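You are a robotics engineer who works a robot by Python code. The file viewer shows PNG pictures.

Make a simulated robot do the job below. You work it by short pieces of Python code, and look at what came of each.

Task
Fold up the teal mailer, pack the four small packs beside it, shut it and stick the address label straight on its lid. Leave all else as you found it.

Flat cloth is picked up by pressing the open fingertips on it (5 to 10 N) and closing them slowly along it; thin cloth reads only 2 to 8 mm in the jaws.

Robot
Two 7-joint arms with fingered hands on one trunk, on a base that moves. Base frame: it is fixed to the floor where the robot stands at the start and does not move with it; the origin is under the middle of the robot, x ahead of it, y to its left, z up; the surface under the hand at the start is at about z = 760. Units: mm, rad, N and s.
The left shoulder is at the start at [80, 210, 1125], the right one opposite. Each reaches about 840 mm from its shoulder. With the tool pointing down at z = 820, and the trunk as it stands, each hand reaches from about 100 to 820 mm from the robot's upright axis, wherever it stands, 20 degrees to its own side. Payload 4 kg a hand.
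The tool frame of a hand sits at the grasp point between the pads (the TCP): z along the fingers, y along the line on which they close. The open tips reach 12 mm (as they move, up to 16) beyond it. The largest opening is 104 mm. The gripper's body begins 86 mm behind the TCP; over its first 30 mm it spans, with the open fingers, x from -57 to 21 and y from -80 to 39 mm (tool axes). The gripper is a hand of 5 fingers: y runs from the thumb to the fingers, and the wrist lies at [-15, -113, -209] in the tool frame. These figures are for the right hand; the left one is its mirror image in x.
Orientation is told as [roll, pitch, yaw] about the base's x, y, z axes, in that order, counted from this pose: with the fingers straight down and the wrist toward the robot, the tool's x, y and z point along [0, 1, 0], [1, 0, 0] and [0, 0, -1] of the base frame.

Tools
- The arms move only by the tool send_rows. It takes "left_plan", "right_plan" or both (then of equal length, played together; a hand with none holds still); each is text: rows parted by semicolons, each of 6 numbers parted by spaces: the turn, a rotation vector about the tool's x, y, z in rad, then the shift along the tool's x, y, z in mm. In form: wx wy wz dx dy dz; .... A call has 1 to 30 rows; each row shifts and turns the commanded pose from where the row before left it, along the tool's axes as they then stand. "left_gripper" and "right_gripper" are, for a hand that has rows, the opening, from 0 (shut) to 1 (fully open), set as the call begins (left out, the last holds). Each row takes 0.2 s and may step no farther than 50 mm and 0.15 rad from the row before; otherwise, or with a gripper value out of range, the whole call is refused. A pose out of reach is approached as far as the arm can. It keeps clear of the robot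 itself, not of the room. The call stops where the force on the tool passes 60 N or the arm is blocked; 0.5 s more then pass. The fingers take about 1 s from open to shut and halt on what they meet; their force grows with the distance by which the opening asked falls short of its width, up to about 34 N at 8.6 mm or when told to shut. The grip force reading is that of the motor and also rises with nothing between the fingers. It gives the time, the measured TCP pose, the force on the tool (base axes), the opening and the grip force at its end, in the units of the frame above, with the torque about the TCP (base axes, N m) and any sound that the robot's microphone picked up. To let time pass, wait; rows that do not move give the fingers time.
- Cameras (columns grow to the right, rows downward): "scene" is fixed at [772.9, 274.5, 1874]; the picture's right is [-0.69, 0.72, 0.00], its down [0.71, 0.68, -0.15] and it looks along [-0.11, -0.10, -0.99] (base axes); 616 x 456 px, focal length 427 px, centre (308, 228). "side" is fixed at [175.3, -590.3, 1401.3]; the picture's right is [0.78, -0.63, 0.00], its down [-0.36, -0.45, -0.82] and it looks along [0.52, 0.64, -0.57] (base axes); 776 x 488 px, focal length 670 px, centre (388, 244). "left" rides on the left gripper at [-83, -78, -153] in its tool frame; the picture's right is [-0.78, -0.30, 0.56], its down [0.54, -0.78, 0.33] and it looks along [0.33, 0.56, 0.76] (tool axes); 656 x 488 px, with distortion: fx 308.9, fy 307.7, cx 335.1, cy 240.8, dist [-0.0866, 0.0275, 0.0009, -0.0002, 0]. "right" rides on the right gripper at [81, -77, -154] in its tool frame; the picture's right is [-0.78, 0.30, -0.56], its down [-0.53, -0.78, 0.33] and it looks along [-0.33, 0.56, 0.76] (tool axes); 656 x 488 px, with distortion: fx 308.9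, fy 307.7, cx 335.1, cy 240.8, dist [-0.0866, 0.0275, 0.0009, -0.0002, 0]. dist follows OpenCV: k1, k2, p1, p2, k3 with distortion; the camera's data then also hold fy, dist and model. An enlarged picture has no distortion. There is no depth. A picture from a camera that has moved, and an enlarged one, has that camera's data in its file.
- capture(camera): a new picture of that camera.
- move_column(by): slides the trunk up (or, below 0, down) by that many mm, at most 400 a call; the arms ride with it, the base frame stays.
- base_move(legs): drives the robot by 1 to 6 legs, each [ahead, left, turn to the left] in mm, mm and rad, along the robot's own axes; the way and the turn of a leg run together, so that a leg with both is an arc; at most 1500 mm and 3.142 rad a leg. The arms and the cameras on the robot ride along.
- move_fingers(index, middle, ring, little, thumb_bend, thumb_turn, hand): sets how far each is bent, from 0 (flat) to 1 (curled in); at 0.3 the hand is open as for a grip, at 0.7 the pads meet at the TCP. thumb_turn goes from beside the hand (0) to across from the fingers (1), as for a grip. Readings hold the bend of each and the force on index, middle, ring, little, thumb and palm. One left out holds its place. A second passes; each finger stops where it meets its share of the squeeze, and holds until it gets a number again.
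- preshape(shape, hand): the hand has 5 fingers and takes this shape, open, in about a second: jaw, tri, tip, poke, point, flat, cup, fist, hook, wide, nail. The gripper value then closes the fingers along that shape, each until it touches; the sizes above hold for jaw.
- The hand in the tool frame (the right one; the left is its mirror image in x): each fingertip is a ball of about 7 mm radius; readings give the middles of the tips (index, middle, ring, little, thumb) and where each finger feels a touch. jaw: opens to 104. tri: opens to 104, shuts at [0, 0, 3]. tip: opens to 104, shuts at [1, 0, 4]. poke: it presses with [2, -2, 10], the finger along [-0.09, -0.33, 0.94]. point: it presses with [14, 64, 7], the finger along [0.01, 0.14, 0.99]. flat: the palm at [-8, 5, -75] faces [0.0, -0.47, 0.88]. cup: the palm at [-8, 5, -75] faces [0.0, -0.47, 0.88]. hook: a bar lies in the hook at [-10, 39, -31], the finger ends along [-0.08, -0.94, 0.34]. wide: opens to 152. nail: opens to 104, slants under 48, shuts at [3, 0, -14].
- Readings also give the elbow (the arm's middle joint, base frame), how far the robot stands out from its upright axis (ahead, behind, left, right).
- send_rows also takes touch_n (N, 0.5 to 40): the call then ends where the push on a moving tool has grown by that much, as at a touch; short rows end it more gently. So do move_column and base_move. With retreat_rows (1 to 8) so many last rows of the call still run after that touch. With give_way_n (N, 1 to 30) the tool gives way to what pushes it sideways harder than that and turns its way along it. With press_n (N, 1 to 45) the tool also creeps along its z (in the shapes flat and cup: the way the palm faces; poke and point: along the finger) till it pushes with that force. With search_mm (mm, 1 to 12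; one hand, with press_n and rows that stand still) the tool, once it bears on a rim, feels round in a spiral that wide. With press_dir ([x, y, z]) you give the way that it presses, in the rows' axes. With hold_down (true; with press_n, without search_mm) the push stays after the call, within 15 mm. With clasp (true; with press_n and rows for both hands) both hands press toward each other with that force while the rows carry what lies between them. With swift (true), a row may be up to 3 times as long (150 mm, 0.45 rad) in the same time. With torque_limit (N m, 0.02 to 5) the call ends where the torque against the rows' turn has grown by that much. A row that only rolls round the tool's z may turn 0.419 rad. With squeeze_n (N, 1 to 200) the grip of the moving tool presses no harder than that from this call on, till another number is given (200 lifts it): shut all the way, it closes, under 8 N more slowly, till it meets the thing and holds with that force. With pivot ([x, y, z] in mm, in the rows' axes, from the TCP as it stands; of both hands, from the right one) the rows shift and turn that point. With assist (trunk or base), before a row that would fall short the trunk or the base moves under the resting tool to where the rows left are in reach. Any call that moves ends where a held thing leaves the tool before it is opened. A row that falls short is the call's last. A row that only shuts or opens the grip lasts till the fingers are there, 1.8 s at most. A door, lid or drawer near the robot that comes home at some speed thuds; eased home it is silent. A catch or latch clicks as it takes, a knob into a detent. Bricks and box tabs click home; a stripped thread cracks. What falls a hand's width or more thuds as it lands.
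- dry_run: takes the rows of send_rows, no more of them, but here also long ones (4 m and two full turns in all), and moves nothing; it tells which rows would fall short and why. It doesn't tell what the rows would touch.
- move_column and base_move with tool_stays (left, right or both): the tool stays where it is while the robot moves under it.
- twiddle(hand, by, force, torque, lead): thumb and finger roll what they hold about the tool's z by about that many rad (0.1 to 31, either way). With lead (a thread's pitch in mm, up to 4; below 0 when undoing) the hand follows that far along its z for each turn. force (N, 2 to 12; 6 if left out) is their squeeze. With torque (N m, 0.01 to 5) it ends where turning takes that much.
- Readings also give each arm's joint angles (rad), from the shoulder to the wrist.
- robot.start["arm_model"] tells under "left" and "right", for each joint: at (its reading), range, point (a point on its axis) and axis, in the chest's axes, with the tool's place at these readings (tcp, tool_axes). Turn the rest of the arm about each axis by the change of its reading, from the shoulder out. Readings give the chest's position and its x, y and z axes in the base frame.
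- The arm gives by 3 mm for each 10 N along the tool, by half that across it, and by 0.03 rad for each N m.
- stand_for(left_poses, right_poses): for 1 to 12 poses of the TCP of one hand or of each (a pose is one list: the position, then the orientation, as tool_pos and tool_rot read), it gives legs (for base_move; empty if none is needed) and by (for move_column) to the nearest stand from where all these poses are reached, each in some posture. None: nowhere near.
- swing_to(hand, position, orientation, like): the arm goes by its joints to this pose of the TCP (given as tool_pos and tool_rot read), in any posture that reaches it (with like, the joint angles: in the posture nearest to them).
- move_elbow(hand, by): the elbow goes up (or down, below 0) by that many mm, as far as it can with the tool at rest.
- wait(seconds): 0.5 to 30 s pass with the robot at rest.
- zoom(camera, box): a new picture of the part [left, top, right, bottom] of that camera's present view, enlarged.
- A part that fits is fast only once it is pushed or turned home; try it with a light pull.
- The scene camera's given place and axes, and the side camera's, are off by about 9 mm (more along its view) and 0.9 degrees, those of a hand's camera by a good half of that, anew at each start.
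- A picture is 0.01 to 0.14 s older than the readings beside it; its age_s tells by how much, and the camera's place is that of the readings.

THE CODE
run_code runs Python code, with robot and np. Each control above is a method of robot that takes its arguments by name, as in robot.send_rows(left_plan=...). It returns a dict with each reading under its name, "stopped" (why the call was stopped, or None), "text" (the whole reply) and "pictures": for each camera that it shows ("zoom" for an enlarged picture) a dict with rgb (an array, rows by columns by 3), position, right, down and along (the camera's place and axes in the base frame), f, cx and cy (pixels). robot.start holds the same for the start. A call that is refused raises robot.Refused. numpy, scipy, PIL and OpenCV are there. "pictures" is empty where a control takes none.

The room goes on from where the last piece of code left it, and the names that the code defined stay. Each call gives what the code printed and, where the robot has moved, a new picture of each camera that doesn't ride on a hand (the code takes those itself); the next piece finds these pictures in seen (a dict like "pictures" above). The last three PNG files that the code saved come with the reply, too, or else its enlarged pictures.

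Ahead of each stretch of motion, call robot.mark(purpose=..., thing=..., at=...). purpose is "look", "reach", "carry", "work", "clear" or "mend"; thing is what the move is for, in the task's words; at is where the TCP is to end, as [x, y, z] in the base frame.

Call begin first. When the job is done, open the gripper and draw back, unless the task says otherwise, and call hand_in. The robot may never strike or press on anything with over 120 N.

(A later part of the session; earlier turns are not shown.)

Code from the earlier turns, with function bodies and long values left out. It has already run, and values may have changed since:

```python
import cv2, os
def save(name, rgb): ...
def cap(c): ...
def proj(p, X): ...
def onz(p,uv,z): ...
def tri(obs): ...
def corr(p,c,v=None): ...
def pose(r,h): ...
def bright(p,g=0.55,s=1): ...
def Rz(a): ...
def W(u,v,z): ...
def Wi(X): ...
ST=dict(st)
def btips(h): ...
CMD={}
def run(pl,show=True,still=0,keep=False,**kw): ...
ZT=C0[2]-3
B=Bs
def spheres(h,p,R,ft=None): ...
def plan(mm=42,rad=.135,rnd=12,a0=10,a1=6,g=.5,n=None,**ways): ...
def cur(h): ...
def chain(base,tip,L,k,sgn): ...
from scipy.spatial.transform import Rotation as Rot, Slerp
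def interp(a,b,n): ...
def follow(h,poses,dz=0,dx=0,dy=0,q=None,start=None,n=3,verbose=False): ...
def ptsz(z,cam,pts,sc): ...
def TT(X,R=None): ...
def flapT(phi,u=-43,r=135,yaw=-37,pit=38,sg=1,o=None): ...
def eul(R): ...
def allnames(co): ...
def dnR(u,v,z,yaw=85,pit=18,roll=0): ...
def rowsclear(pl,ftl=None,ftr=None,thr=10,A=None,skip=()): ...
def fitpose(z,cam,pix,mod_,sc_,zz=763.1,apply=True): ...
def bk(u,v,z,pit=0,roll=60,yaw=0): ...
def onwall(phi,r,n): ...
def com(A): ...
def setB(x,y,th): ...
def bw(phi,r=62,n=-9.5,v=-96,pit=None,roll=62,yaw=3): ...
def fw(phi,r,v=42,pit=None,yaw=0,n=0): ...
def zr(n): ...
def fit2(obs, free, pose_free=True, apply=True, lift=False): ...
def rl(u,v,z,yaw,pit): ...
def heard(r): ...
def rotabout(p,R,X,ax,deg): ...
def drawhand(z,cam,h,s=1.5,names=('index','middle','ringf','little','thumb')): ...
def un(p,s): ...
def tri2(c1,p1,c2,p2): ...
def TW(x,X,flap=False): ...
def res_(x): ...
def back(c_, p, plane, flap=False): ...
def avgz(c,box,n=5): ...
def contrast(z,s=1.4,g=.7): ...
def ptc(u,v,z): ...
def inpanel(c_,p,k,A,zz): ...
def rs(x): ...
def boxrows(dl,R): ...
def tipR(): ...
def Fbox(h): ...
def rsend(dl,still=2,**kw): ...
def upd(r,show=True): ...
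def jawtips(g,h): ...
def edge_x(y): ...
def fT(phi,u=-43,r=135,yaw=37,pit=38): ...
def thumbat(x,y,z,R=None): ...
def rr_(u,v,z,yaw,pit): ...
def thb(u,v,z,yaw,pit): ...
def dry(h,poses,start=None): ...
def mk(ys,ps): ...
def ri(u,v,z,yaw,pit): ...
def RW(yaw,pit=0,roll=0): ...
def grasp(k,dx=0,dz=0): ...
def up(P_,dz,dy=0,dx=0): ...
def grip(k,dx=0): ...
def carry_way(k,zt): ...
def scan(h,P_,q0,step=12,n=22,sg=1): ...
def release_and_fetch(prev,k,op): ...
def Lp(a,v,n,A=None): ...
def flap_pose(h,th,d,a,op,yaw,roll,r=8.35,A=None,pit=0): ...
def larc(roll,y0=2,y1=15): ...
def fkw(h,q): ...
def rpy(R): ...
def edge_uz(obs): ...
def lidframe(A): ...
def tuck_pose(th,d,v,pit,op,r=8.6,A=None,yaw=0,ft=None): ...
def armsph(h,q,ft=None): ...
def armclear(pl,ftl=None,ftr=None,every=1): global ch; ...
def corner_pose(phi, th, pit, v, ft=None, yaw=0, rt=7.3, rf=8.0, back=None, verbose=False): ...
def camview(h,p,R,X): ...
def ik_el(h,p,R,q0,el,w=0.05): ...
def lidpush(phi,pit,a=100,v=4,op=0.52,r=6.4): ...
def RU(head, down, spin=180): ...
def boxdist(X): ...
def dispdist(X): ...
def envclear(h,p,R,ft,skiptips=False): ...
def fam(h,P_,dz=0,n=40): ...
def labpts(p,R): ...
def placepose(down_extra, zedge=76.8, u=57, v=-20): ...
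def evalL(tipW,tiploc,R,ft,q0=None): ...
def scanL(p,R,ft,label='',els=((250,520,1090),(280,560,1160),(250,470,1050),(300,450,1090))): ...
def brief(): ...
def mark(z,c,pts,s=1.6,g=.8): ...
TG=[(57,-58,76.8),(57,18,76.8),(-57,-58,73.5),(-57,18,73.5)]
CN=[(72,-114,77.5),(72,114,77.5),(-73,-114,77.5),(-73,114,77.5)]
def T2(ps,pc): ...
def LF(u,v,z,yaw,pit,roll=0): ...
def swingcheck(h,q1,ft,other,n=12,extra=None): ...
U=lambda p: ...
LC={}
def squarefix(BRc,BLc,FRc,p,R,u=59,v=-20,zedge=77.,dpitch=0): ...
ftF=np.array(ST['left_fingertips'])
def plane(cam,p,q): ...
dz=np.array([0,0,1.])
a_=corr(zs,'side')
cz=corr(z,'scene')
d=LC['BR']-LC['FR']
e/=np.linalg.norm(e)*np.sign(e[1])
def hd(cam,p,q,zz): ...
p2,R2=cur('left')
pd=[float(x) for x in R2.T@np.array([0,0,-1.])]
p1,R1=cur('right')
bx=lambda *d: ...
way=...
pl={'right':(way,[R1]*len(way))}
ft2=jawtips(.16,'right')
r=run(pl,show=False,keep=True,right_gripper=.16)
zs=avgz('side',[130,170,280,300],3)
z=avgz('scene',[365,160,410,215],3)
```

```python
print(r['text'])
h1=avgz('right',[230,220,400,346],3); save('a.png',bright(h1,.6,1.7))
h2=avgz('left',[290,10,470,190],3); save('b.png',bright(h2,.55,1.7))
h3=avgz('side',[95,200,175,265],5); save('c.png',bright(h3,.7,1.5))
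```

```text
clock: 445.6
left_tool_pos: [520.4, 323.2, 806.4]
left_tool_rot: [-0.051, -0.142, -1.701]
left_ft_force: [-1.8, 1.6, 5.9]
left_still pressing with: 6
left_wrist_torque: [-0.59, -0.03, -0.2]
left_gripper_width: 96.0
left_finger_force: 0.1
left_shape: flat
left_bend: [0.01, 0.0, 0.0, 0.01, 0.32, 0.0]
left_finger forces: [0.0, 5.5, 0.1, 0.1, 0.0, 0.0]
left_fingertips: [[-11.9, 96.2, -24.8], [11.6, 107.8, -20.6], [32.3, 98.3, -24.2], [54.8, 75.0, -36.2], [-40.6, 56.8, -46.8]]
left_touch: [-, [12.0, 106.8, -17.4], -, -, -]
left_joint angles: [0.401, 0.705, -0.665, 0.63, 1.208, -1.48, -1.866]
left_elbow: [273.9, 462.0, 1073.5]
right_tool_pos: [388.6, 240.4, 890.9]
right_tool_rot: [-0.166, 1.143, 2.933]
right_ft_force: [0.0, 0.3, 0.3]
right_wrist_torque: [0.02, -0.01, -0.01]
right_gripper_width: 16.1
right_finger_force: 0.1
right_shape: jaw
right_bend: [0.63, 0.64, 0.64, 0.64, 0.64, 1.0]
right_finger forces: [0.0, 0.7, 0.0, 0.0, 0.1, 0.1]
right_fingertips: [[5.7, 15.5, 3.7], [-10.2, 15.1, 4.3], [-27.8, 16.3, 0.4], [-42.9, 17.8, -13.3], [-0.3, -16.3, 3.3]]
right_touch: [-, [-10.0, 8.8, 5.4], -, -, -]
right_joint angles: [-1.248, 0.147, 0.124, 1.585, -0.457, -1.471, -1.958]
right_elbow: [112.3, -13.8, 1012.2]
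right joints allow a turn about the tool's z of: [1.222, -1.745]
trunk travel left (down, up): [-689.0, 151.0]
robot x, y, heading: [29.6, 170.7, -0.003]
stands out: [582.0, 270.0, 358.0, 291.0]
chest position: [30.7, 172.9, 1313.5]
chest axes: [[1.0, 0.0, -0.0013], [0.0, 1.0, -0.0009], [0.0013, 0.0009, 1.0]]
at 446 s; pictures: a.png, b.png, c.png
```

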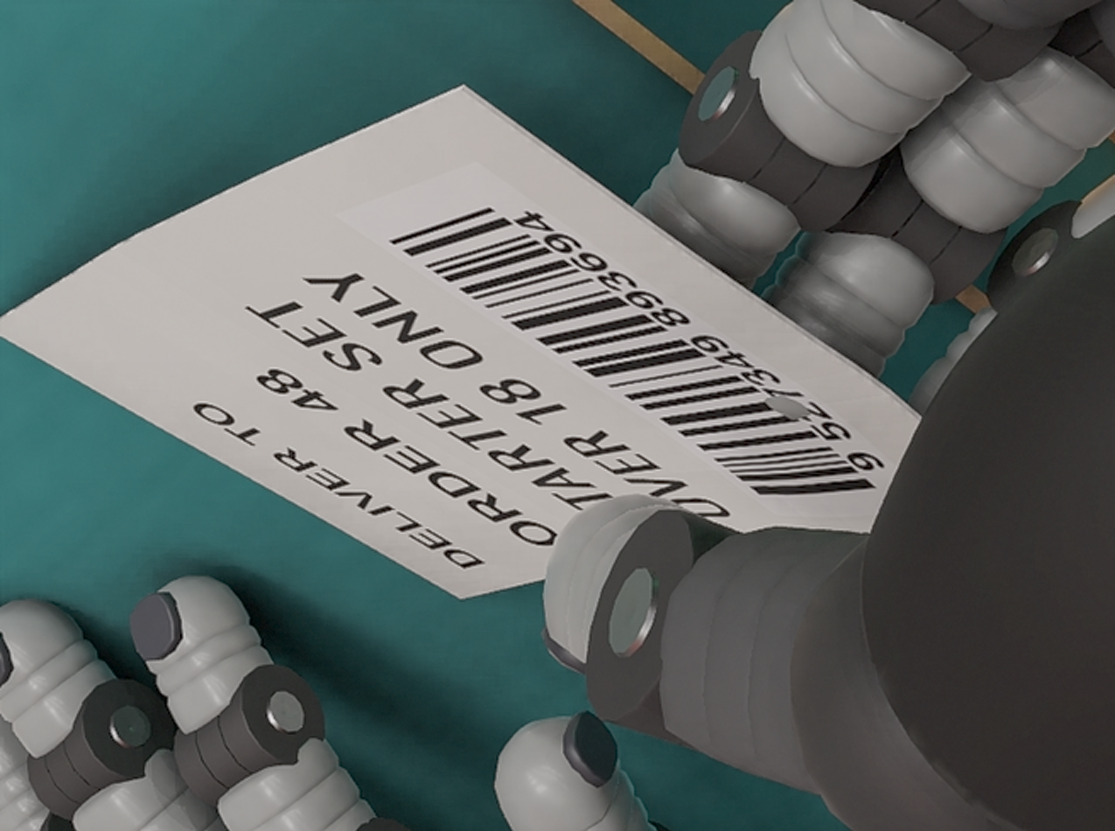

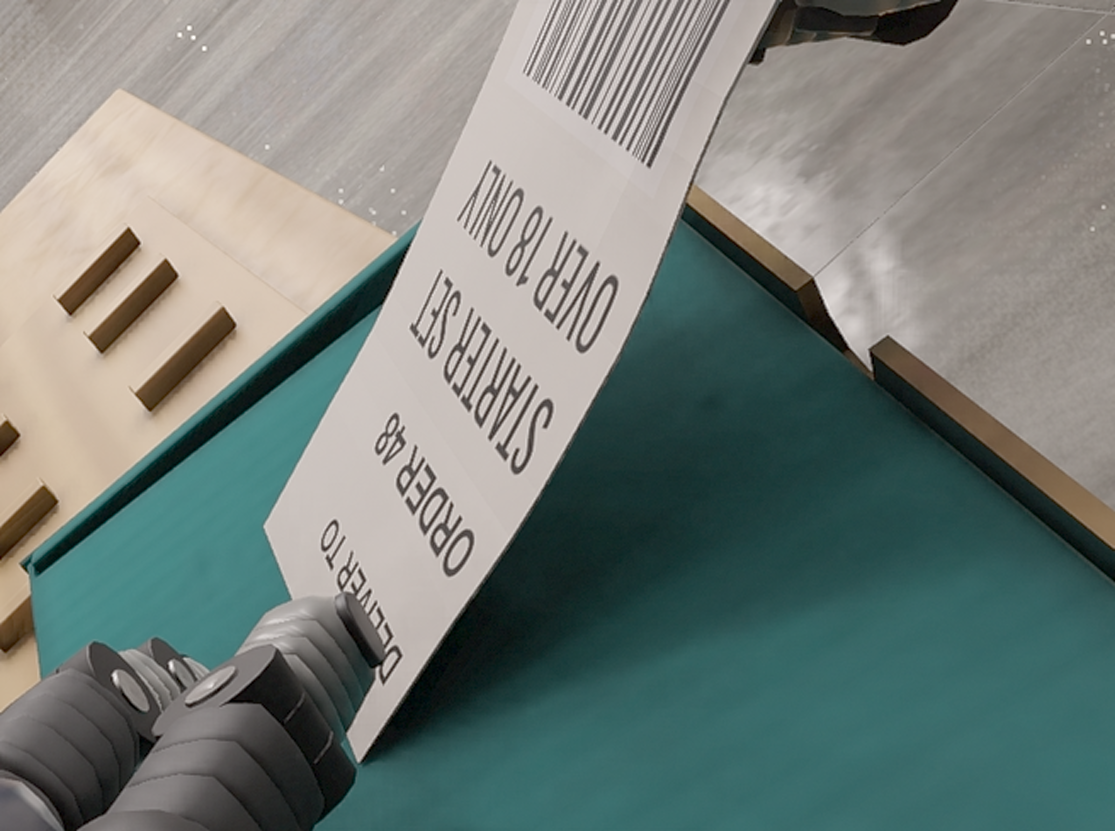

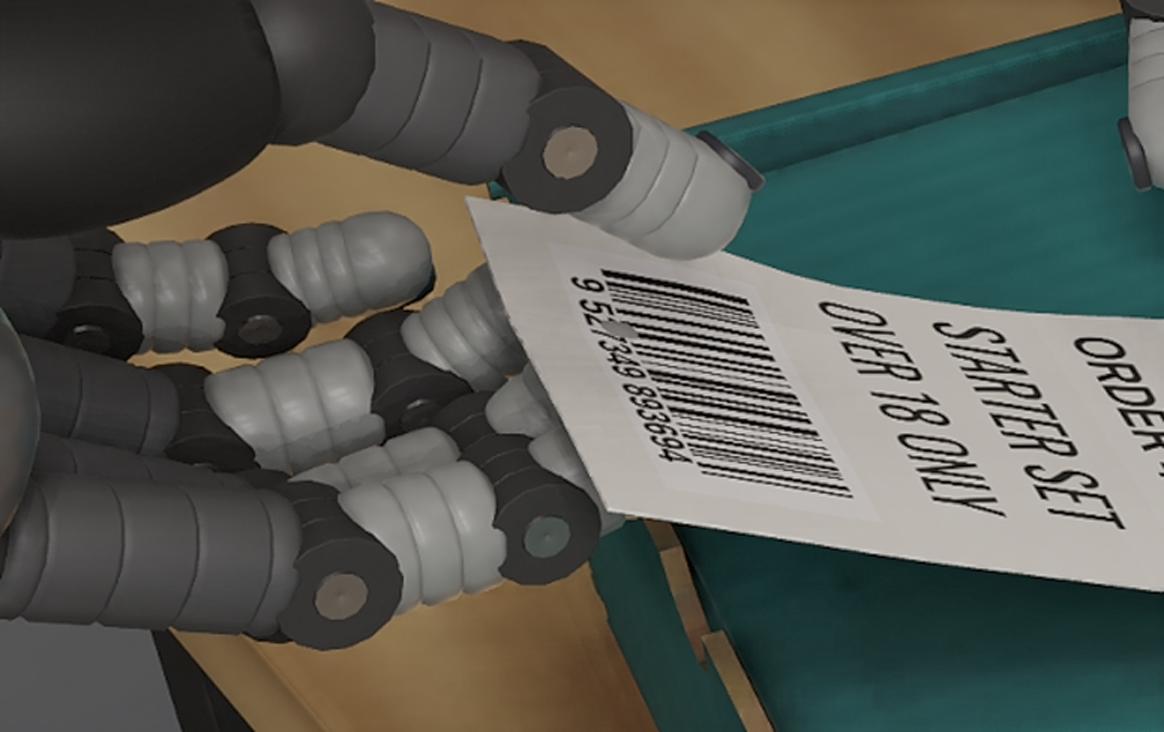

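```python
zs=avgz('side',[90,165,290,340],4); zc=avgz('scene',[330,130,460,260],4); l_=cap('left')
im=bright(zs,.75,1.7).copy(); q=corr(zs,'side')
pr,Rr=pose(ST,'right'); X,rr,N=spheres('right',pr,Rr)
for x,r_,n_ in zip(X,rr,N):
    if n_.startswith(('index','middle')):
        uv=(proj(q,x)+.5)*1.7-.5; rad=r_*q['f']/((x-q['position'])@q['along'])*1.7
        cv2.circle(im,(int(uv[0]),int(uv[1])),int(rad),(255,255,0) if n_.startswith('index') else (0,255,255),1,cv2.LINE_AA)
        print(n_,Wi(x).round(1),r_)
save('a.png',im); save('b.png',bright(zc,.8,1.9)); save('c.png',bright(l_,.65,1.8))
```

```text
index [-150.7  -36.1  130.4] 9.5
index [-139.5  -33.7  120.8] 9.5
index [-128.6  -31.4  111.5] 9.5
index [-120.5  -29.9  111. ] 9.5
index [-112.1  -28.4  110.5] 9.5
index [-104.  -27.  110.] 9.5
index [-97.6 -25.8 111.4] 9.5
index [-91.  -24.7 113. ] 7.3
index_tip [-84.7 -23.5 114.4] 7.3
middle [-154.4  -15.8  128.6] 9.5
middle [-142.5  -13.8  118.1] 9.5
middle [-131.1  -11.9  107.8] 9.5
middle [-122.2  -11.   108. ] 9.5
middle [-113.1  -10.1  108.3] 9.5
middle [-104.2   -9.2  108.5] 9.5
middle [-98.1  -8.7 110.9] 9.5
middle [-91.7  -8.2 113.3] 7.3
middle_tip [-85.6  -7.7 115.7] 7.3
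at 446 s; pictures: a.png, b.png, c.png
```

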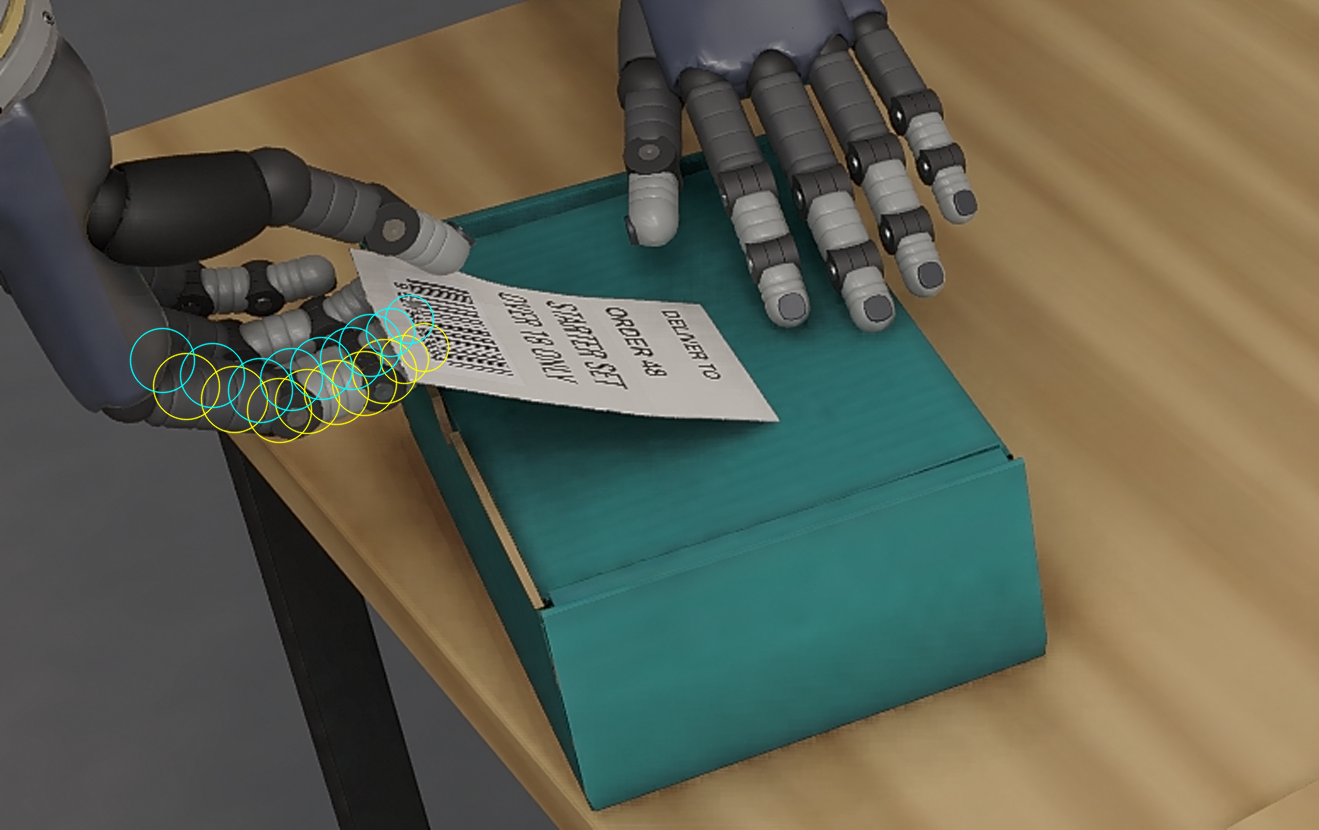

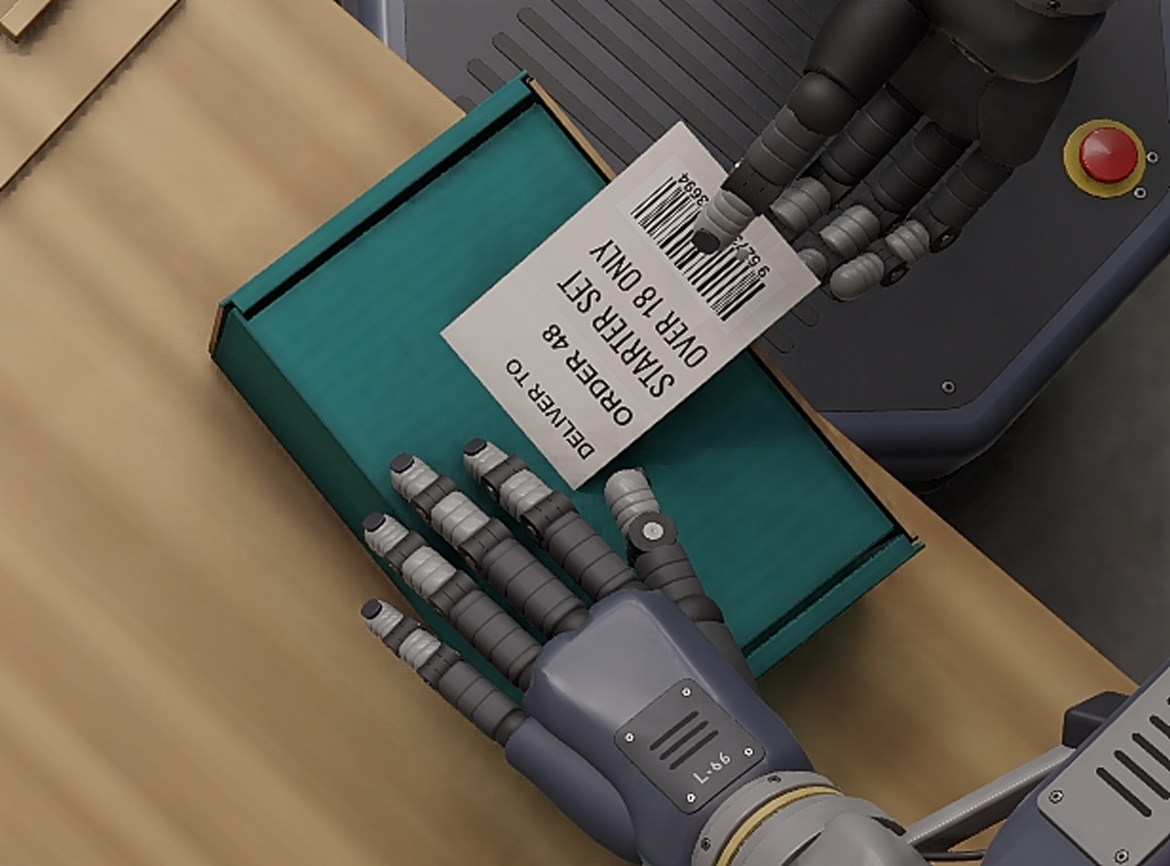

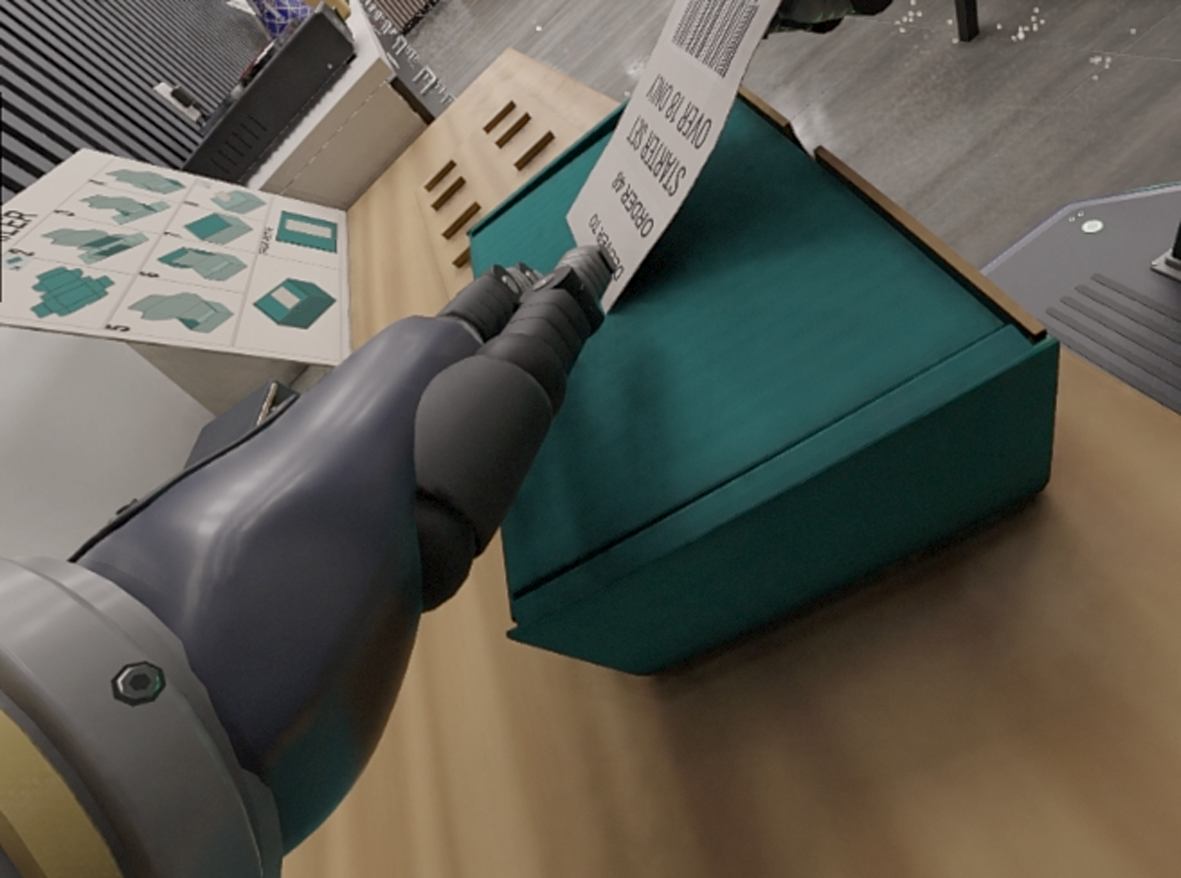

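```python
a_=corr(zs,'side'); c_=corr(zc,'scene')
def T3(ps,pc,s1=1.7,s2=1.9):
    X,res=tri([(a_,un(ps,s1)),(c_,un(pc,s2))]); return X,res
P={}
for k,ps,pc in (('oBR',(1025,461),(221,302)),('oFR',(543,613),(526,71)),('BR',(779,421),(440,333)),('BL',(700,304),(575,490)),('FL',(351,250),(819,283))):
    P[k],res=T3(ps,pc); print(k,P[k].round(1),Wi(P[k]).round(1),res)
P['oFL']=onz(c_,un((925,546),1.9),ZT+77.5); print('oFL',Wi(P['oFL']).round(1))
P['FR']=onz(c_,un((680,121),1.9),ZT+126); print('FR',Wi(P['FR']).round(1))
P['bFR']=onz(a_,un((593,809),1.7),ZT); print('bottom FR',P['bFR'].round(1),Wi(P['bFR']).round(1),'edge',edge_x(P['bFR'][1]))
print(Wi(onz(a_,un((1046,654),1.7),ZT)).round(1))
print('dot',Wi(T3((404,293),(742,253))[0]).round(1))
```

```text
oBR [518.6 121.2 838.1] [  65.  -115.8   77.7] [array([-0.9, -0. ]), array([-0.7,  0.2])]
oFR [374.8 142.8 837.8] [ -80.4 -117.2   77.3] [array([-0.3, -0. ]), array([-0.2,  0.1])]
BR [470.7 187.8 837.1] [  7.2 -57.6  76.7] [array([-0.1, -0. ]), array([-0.,  0.])]
BL [480.2 263.4 837.5] [ 4.6 18.5 77.1] [array([-0.3, -0. ]), array([-0.2,  0.1])]
FL [381.5 275.4 891.3] [-94.8  14.8 130.9] [array([-0.1, -0. ]), array([-0.1,  0. ])]
oFL [-83.8 111.6  77.5]
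FR [-95.1 -61.  126. ]
bottom FR [376.3 145.1 760.4] [ -79.2 -114.7   -0. ] edge 374.8584539422086
[  65.2 -113.1   -0. ]
dot [-83.9  -9.8 125.6]
at 446 s; pictures: none, as the robot has not moved
```

```python
c=W(-8.9,-2.3,0); setB(c[0],c[1],np.degrees(B.th)+.9); print(B.c,np.degrees(B.th))
print({k:Wi(v).round(1) for k,v in P.items()})
CMD.clear()
p1,R1=pose(ST,'right'); p2,R2=pose(ST,'left')
Dw=T3((404,293),(742,253))[0]; Dt=R1.T@(Dw-p1); print('D tool',Dt.round(1))
pU,RU_=rotabout(p1,R1,Dw,Rz(B.th)@[0,1,0],-4); pU=pU+bx(4,0,16)
ftF=np.array([[-11.8,92.8,-19.8],[9.8,105.7,-19.9],[32.3,98.3,-24.2],[54.8,75,-36.2],[-40.6,56.8,-46.8]])
pL,RL=LF(48,-18,77+40,-88,7,2)
ft2=np.array(ST['right_fingertips'])
CMD['left']=(p2-np.array([0,0,2.]),R2)
pl=plan(right=[(pU,RU_)],left=[(p2+bx(0,0,14),R2),(pL,RL)],mm=9,a0=4,a1=4)
print(len(pl['left'][0])-1); armclear(pl,ftF,ft2,every=2); print(follow('right',[(pU,RU_)])[0],follow('left',[(pL,RL)])[0])
robot.mark(purpose='mend',thing='address label',at=[round(float(x)) for x in pU])
r=run(pl,show=False,keep=True); print(r['stopped']); heard(r); brief(); print(btips('left')); print(btips('right'))
zs=avgz('side',[100,165,280,300],3); zc=avgz('scene',[345,140,445,240],3)
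save('a.png',mark(zs,'side',TG+CN)); save('b.png',mark(zc,'scene',TG+CN))
```

```text
[463.55 244.94 760.45] -8.2
{'oBR': array([  72.1, -114.6,   77.7]), 'oFR': array([ -73.3, -113.8,   77.3]), 'BR': array([ 15.2, -55.6,  76.7]), 'BL': array([13.9, 20.6, 77.1]), 'FL': array([-85.6,  18.5, 130.9]), 'oFL': array([-73.1, 115.1,  77.5]), 'FR': array([-87.1, -57.3, 126. ]), 'bFR': array([ -72.1, -111.3,   -0. ])}
D tool [-8.6  5.3  1.6]
7
0:78 thumb_tip-ringf_tip | 2:74 thumb_tip-ringf_tip | 4:68 thumb_tip-thumb_tip | 6:59 thumb_tip-thumb_tip
[(0, 252, 6, np.float64(0.53))] [(0, 477, 6, np.float64(0.49))]
None
left box [35.4 80.1 90.6] F [-0.5  0.3 -0.6] w 96.0 ff [0.1, 0.0, 0.1, 0.0, 0.0, 0.1] q [ 0.54  0.57 -0.69  1.03  1.1  -1.54 -1.69]
right box [-71.1 -15.8 146.1] F [ 0.3 -0.5 -0.1] w 16.1 ff [0.0, 0.9, 0.0, 0.0, 0.0, 0.0] q [-1.26  0.14  0.1   1.61 -0.53 -1.48 -1.94]
[[ 26.1 -13.6 124.3]
 [ 49.1 -23.8 120.1]
 [ 70.3 -14.1 125.3]
 [ 91.5  11.1 135.7]
 [ -4.8  26.5 141.4]]
[[-72.6 -20.7 130. ]
 [-73.1  -3.9 131.9]
 [-78.9  12.3 132.5]
 [-93.5  25.9 136.8]
 [-62.4 -15.7 160.3]]
at 448 s; pictures: scene, side, a.png, b.png
```

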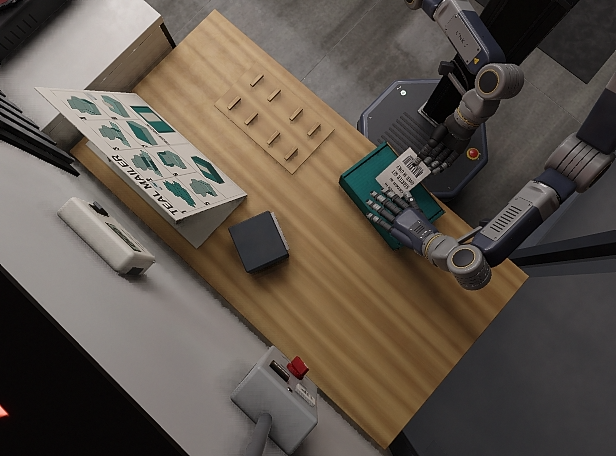

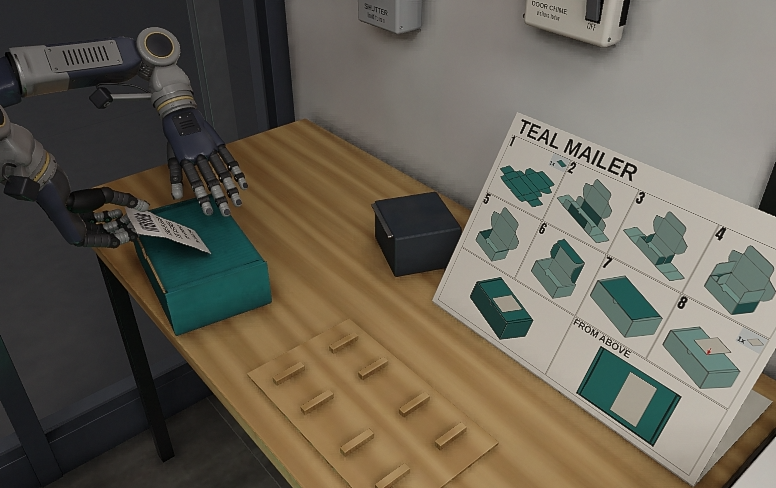

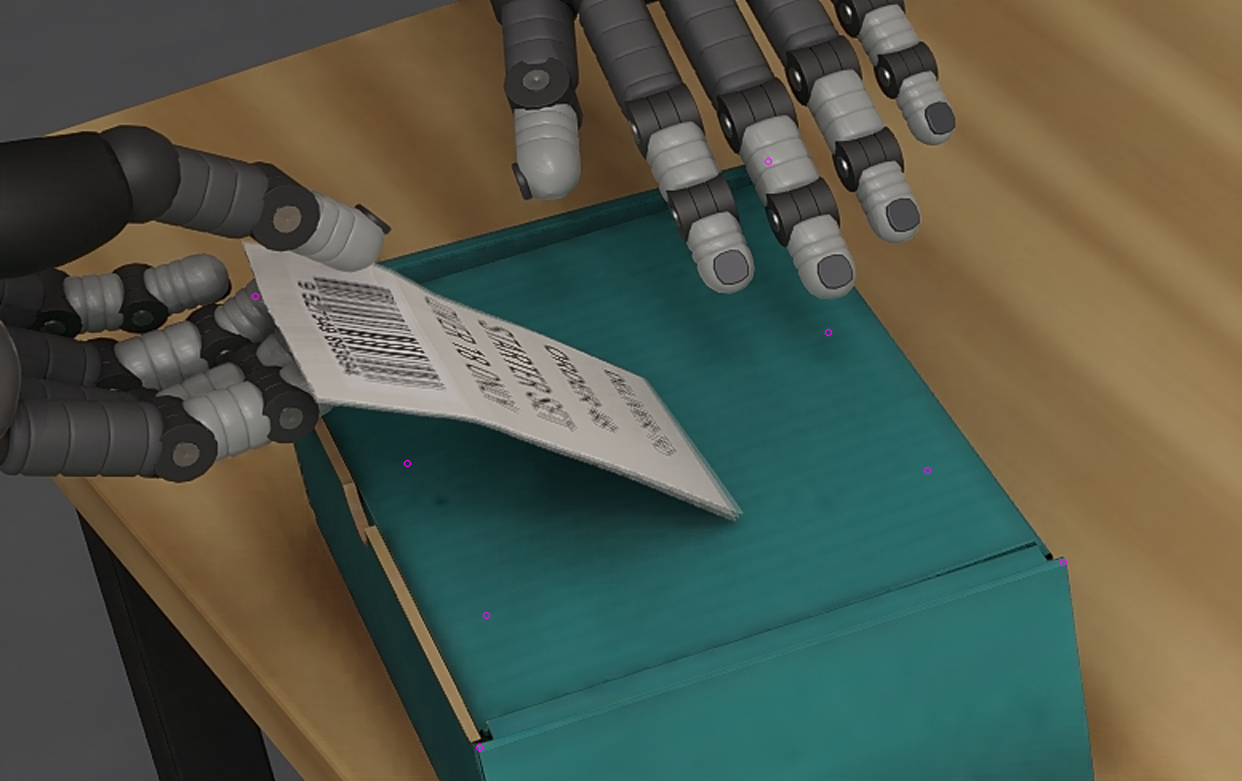

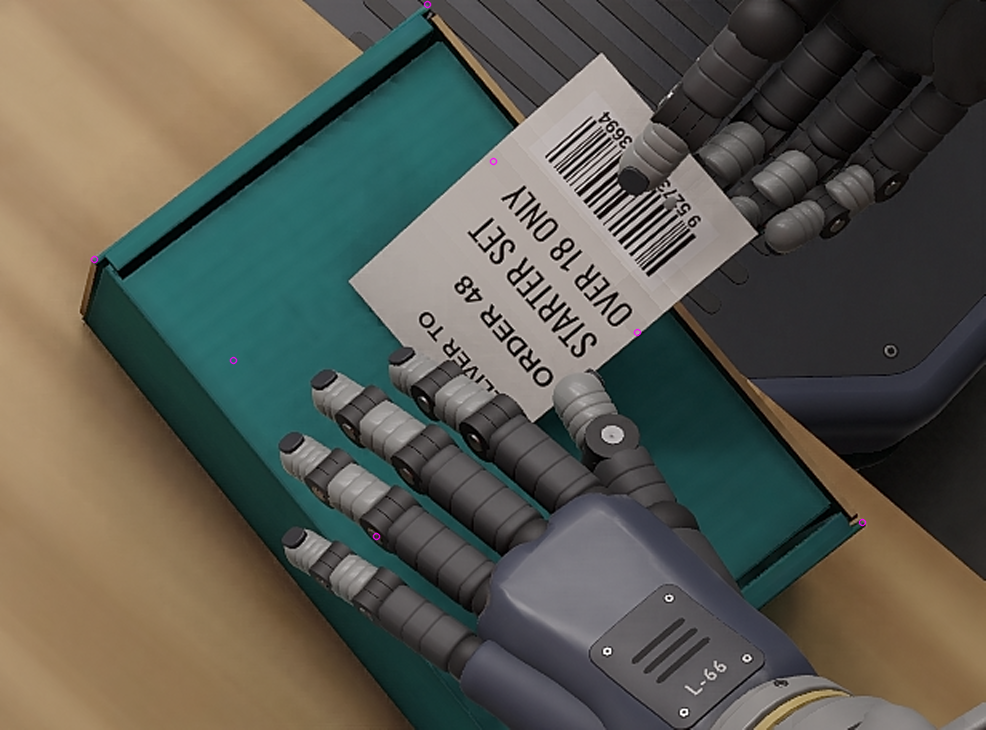

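```python
zs=avgz('side',[100,165,280,300],3); zc=avgz('scene',[345,140,445,240],3); l_=cap('left')
save('a.png',mark(zs,'side',TG+CN)); save('b.png',mark(zc,'scene',TG+CN)); save('c.png',bright(l_,.65,1.8))
```

```text
at 448 s; pictures: a.png, b.png, c.png
```

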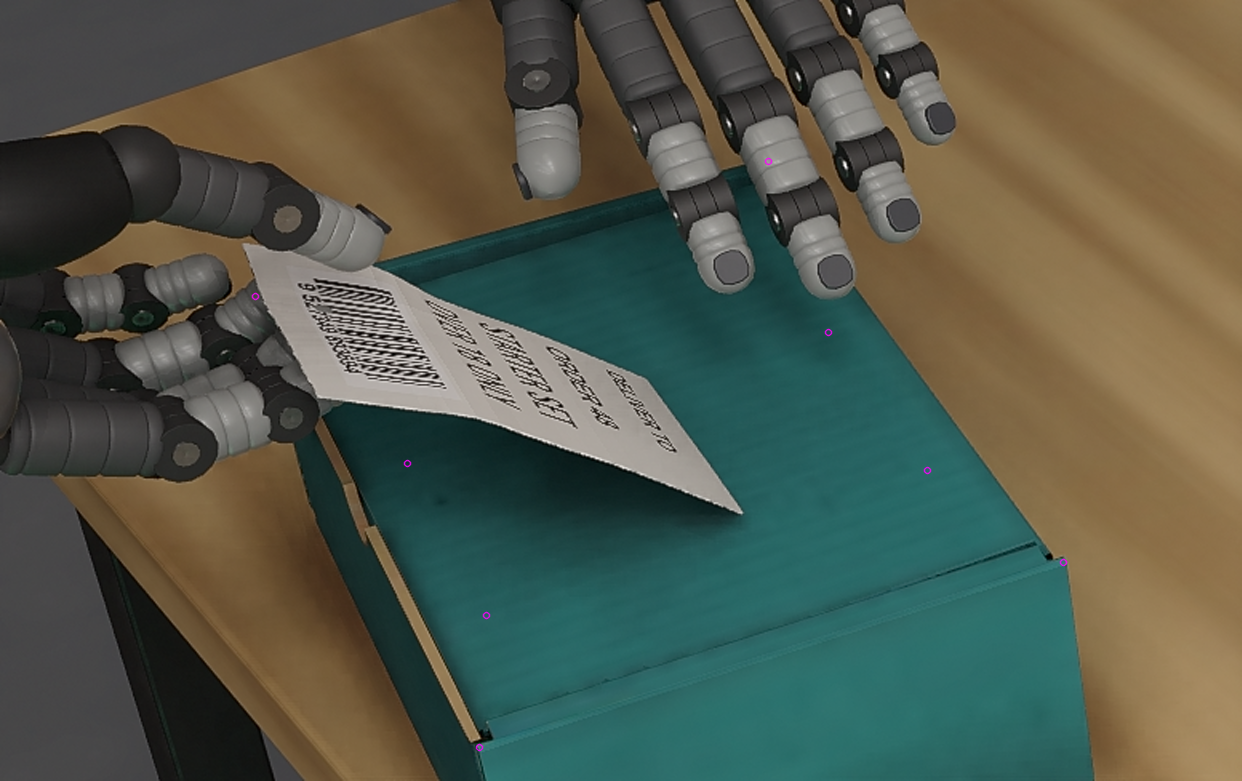

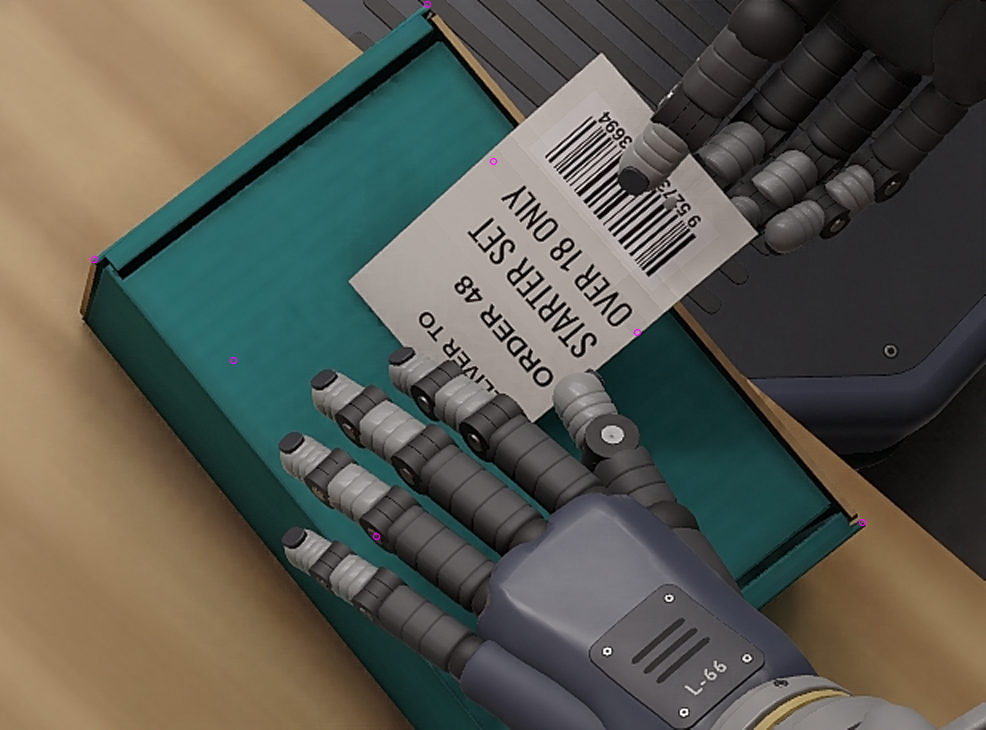

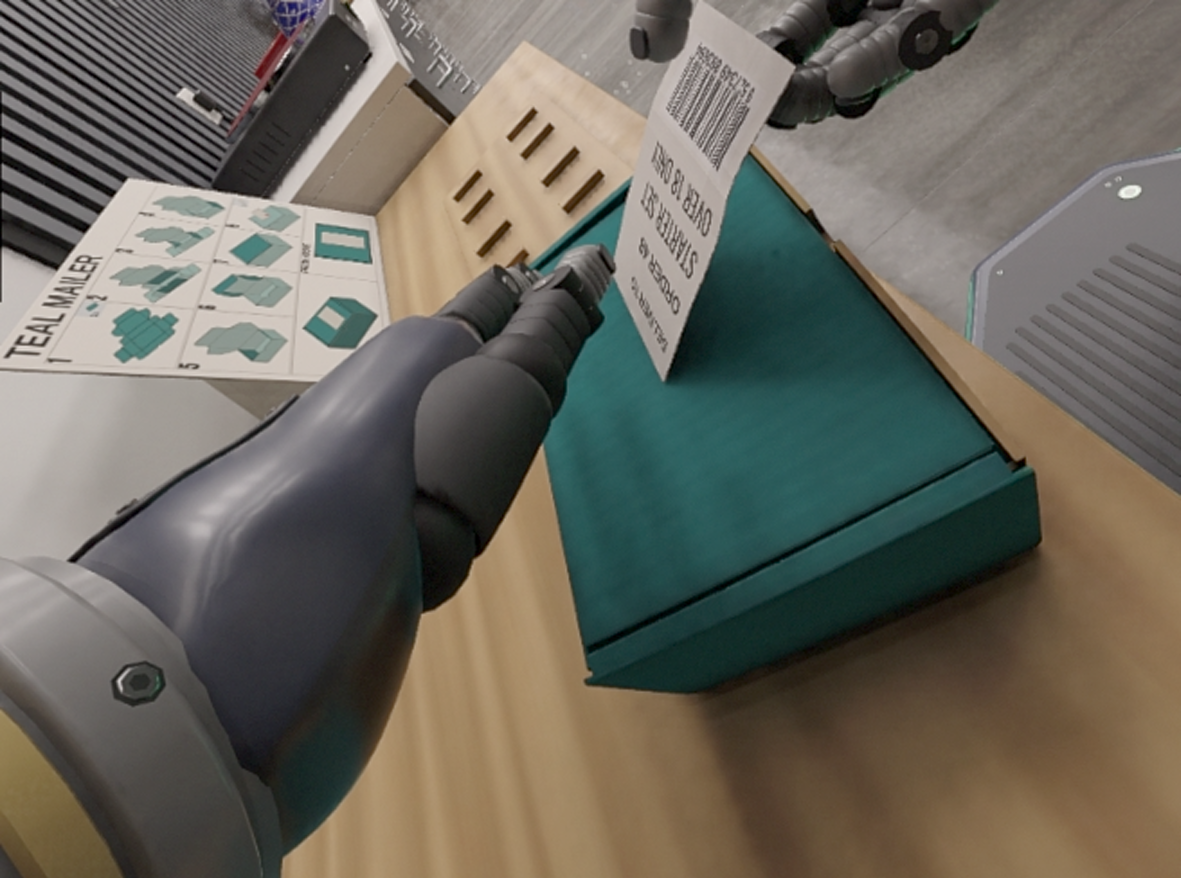

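```python
a_=corr(zs,'side'); c_=corr(zc,'scene'); lc=corr(l_,'left')
for k,obs in (('BR',[(a_,U((743,514))),(c_,U((349,280)))]),('FR',[(a_,U((319,399))),(c_,U((602,53)))]),('K1R',[(a_,U((478,417))),(c_,U((512,132)))]),('FL',[(a_,U((244,243))),(c_,U((759,234)))]),('BL',[(a_,U((648,379))),(lc,un((666,380),1.8))])):
    X,res=tri(obs); LC[k]=Wi(X); print(k,LC[k].round(1),res)
e=np.cross(plane(a_,(743,514),(648,379)),plane(c_,(349,280),(400,344))); e=Rz(B.th).T@e; e/=np.linalg.norm(e)*np.sign(e[1]); print('far edge dir',e.round(3),'BL',(LC['BR']+76*e).round(1))
cand=[Wi(onz(a_,U((648,379)),ZT+zz)) for zz in np.arange(70,95,.1)]
print('BL by length',min(cand,key=lambda X:abs(np.linalg.norm(X-LC['BR'])-76)).round(1))
for a,b in (('FR','K1R'),('K1R','BR'),('FR','BR'),('FR','FL')):
    d=LC[b]-LC[a]; print(a,b,np.linalg.norm(d).round(1),'head',np.degrees(np.arctan2(d[1],d[0])).round(1),'slope',np.degrees(np.arcsin(-d[2]/np.linalg.norm(d))).round(1))
for g in (0,.16,.4,.7,1.):
    c=chain((-10,27,-79),jawtips(g,'right')[1],(47,27,20),.45,-1); d=c[3]-c[2]
    print(g,np.round(c,0).tolist(),'distal angle from z',np.degrees(np.arctan2(d[1],d[2])).round())
```

```text
BR [  9.3 -55.3  78.5] [array([-0.5, -0. ]), array([-0.3,  0.1])]
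FR [-82.2 -55.6 144.5] [array([-0.8, -0.1]), array([-0.5,  0.2])]
K1R [-48.7 -55.3 127.9] [array([-1.8, -0.2]), array([-1.2,  0.5])]
FL [-82.1  20.5 146.8] [array([-1.1, -0.2]), array([-0.8,  0.3])]
BL [ 6.4 19.4 76.7] [array([-2.9,  1.7]), array([-1.8,  0.8])]
far edge dir [-0.    1.   -0.07] BL [ 9.1 20.5 72.9]
BL by length [ 8.  20.6 76.4]
FR K1R 37.4 head 0.5 slope 26.3
K1R BR 76.2 head 0.0 slope 40.4
FR BR 112.9 head 0.2 slope 35.8
FR FL 76.1 head 89.9 slope -1.7
0 [[-10.0, 27.0, -79.0], [-10.0, 35.0, -33.0], [-11.0, 22.0, -9.0], [-11.0, 7.0, 4.0]] distal angle from z -48.0
0.16 [[-10.0, 27.0, -79.0], [-10.0, 41.0, -34.0], [-11.0, 30.0, -10.0], [-11.0, 15.0, 4.0]] distal angle from z -46.0
0.4 [[-10.0, 27.0, -79.0], [-10.0, 49.0, -37.0], [-11.0, 40.0, -12.0], [-11.0, 28.0, 4.0]] distal angle from z -39.0
0.7 [[-10.0, 27.0, -79.0], [-10.0, 55.0, -41.0], [-11.0, 52.0, -14.0], [-11.0, 43.0, 4.0]] distal angle from z -25.0
1.0 [[-10.0, 27.0, -79.0], [-10.0, 57.0, -43.0], [-11.0, 61.0, -16.0], [-11.0, 59.0, 4.0]] distal angle from z -5.0
at 448 s; pictures: none, as the robot has not moved
```

```python
p1,R1=cur('right'); D0=Wi(p1+R1@Dt); E0=(LC['BR']+np.array([8,20.6,76.4]))/2; print('D',D0.round(1),'E',E0.round(1),(D0-E0).round(1))
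vax=Rz(B.th)@np.array([0,1.,0]); uax=Rz(B.th)@np.array([1.,0,0])
Rbase=Rot.from_rotvec(uax*np.radians(0)).as_matrix()@R1
def PD(u,z,dp=0,v=None,Dt_=None):
    R=Rot.from_rotvec(vax*np.radians(dp)).as_matrix()@Rbase
    return W(u,Dv if v is None else v,z)-R@(Dt if Dt_ is None else Dt_),R
Dv=D0[1]-2.5
off=D0-E0
way=[PD(D0[0]+6,D0[2]+7),PD(56+off[0]-3,77+off[2]+7),PD(56+off[0],77+off[2]-1),PD(-26,126,2.5),PD(-33.5,111,5)]
ftP=np.array([[-11.9,96.2,-24.8],[11.6,107.8,-20.6],[32.3,98.3,-24.2],[54.8,75,-36.2],[-40.6,56.8,-46.8]])
MID=ftP[1]-np.array([0,2.3,.8])
pL,RL=LF(48,-12,77+42,-88,7,10)
print(Wi(pL+ftP@RL.T).round(1))
pl=plan(right=way,left=[(pL,RL)],mm=9,a0=4,a1=3,rnd=5)
print(len(pl['left'][0])-1); armclear(pl,ftP,ft2,every=2); print(follow('right',way)[0],follow('left',[(pL,RL)])[0]); print(envclear('right',*way[-1],ft2))
print([tuple(Wi(p+R@Dt)[[0,2]].round()) for p,R in zip(*pl['right'])])
```

```text
D [-71.1  -6.3 141.6] E [  8.7 -17.3  77.4] [-79.7  11.   64.1]
[[ 24.   -3.7 124.1]
 [ 48.2 -14.4 125.5]
 [ 67.6  -3.4 131.4]
 [ 86.8  22.3 144.2]
 [ -9.5  36.3 135.9]]
11
0:57 thumb_tip-thumb_tip | 2:47 thumb_tip-ringf_tip | 4:31 thumb_tip-ringf_tip | 6:18 thumb_tip-ringf_tip | 8:23 thumb_tip-ringf_tip | 10:31 index_tip-thumb_tip
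[(0, 251, 6, np.float64(0.51)), (0, 247, 6, np.float64(0.57)), (0, 243, 6, np.float64(0.6)), (0, 243, 6, np.float64(0.61)), (0, 242, 6, np.float64(0.62))] [(0, 475, 6, np.float64(0.54))]
{'box': (6, 'middle'), 'table': (85, 'middle'), 'disp': (303, 'thumb_tip')}
[(np.float64(-71.0), np.float64(142.0)), (np.float64(-67.0), np.float64(145.0)), (np.float64(-59.0), np.float64(148.0)), (np.float64(-51.0), np.float64(148.0)), (np.float64(-42.0), np.float64(148.0)), (np.float64(-33.0), np.float64(148.0)), (np.float64(-26.0), np.float64(144.0)), (np.float64(-25.0), np.float64(136.0)), (np.float64(-26.0), np.float64(127.0)), (np.float64(-29.0), np.float64(120.0)), (np.float64(-32.0), np.float64(114.0)), (np.float64(-34.0), np.float64(111.0))]
at 448 s; pictures: none, as the robot has not moved
```

```python
way=[PD(D0[0]+5,D0[2]+8),PD(56+off[0]-4,77+off[2]+8),PD(56+off[0],77+off[2]-1),PD(-26,126,2.5),PD(-33.5,111,5)]
pL1,_=LF(48,-12,77+52,-88,7,10); pL,RL=LF(48,-12,77+36,-88,7,10)
pr=plan(right=way,mm=9,a0=4,a1=3,rnd=5); n=len(pr['right'][0])-1
p2,R2=cur('left'); from scipy.spatial.transform import Slerp
sl=Slerp([0,1],Rot.from_matrix([R2,RL])); Pl=[];Rl_=[]
for i in range(n+1):
    t=min(1,i/5); t=t*t*(3-2*t); s=np.clip((i-8)/(n-8),0,1); s=s*s*(3-2*s)
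    Pl.append(p2+(pL1-p2)*t+(pL-pL1)*s); Rl_.append(sl(t).as_matrix())
pl={'right':pr['right'],'left':(Pl,Rl_)}
print(n); armclear(pl,ftP,ft2,every=2)
robot.mark(purpose='mend',thing='address label',at=[round(float(x)) for x in way[-1][0]])
r=run(pl,show=False,keep=True,still=1); print(r['stopped']); heard(r); brief(); print(btips('left')); print(btips('right'))
zs=avgz('side',[100,165,280,300],3); zc=avgz('scene',[365,160,410,215],3)
save('a.png',mark(zs,'side',TG+CN)); save('b.png',mark(zc,'scene',TG+CN))
```

```text
11
0:57 thumb_tip-thumb_tip | 2:47 thumb_tip-ringf_tip | 4:31 thumb_tip-ringf_tip | 6:20 thumb_tip-ringf_tip | 8:27 index_tip-thumb_tip | 10:32 index_tip-thumb_tip
None
left box [37.5 88.6 83.4] F [ 0.4  0.7 -0.5] w 96.0 ff [0.0, 0.0, 0.1, 0.1, 0.0, 0.0] q [ 0.61  0.48 -0.68  1.12  1.06 -1.47 -1.8 ]
right box [-32.5 -17.4 115.5] F [-0.3 -0.3 -0.4] w 16.7 ff [0.1, 0.7, 0.1, 0.0, 0.0, 0.0] q [-1.14  0.18  0.16  1.5  -0.42 -1.38 -2.06]
[[ 25.1  -5.4 115.3]
 [ 48.6 -15.2 114.3]
 [ 68.8  -5.2 122.3]
 [ 88.1  20.2 135.4]
 [ -8.3  34.3 128.3]]
[[-35.3 -22.3  99.6]
 [-35.6  -5.6 101.5]
 [-41.3  10.7 102.6]
 [-55.5  24.4 108. ]
 [-22.6 -17.3 128.9]]
at 450 s; pictures: scene, side, a.png, b.png
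```

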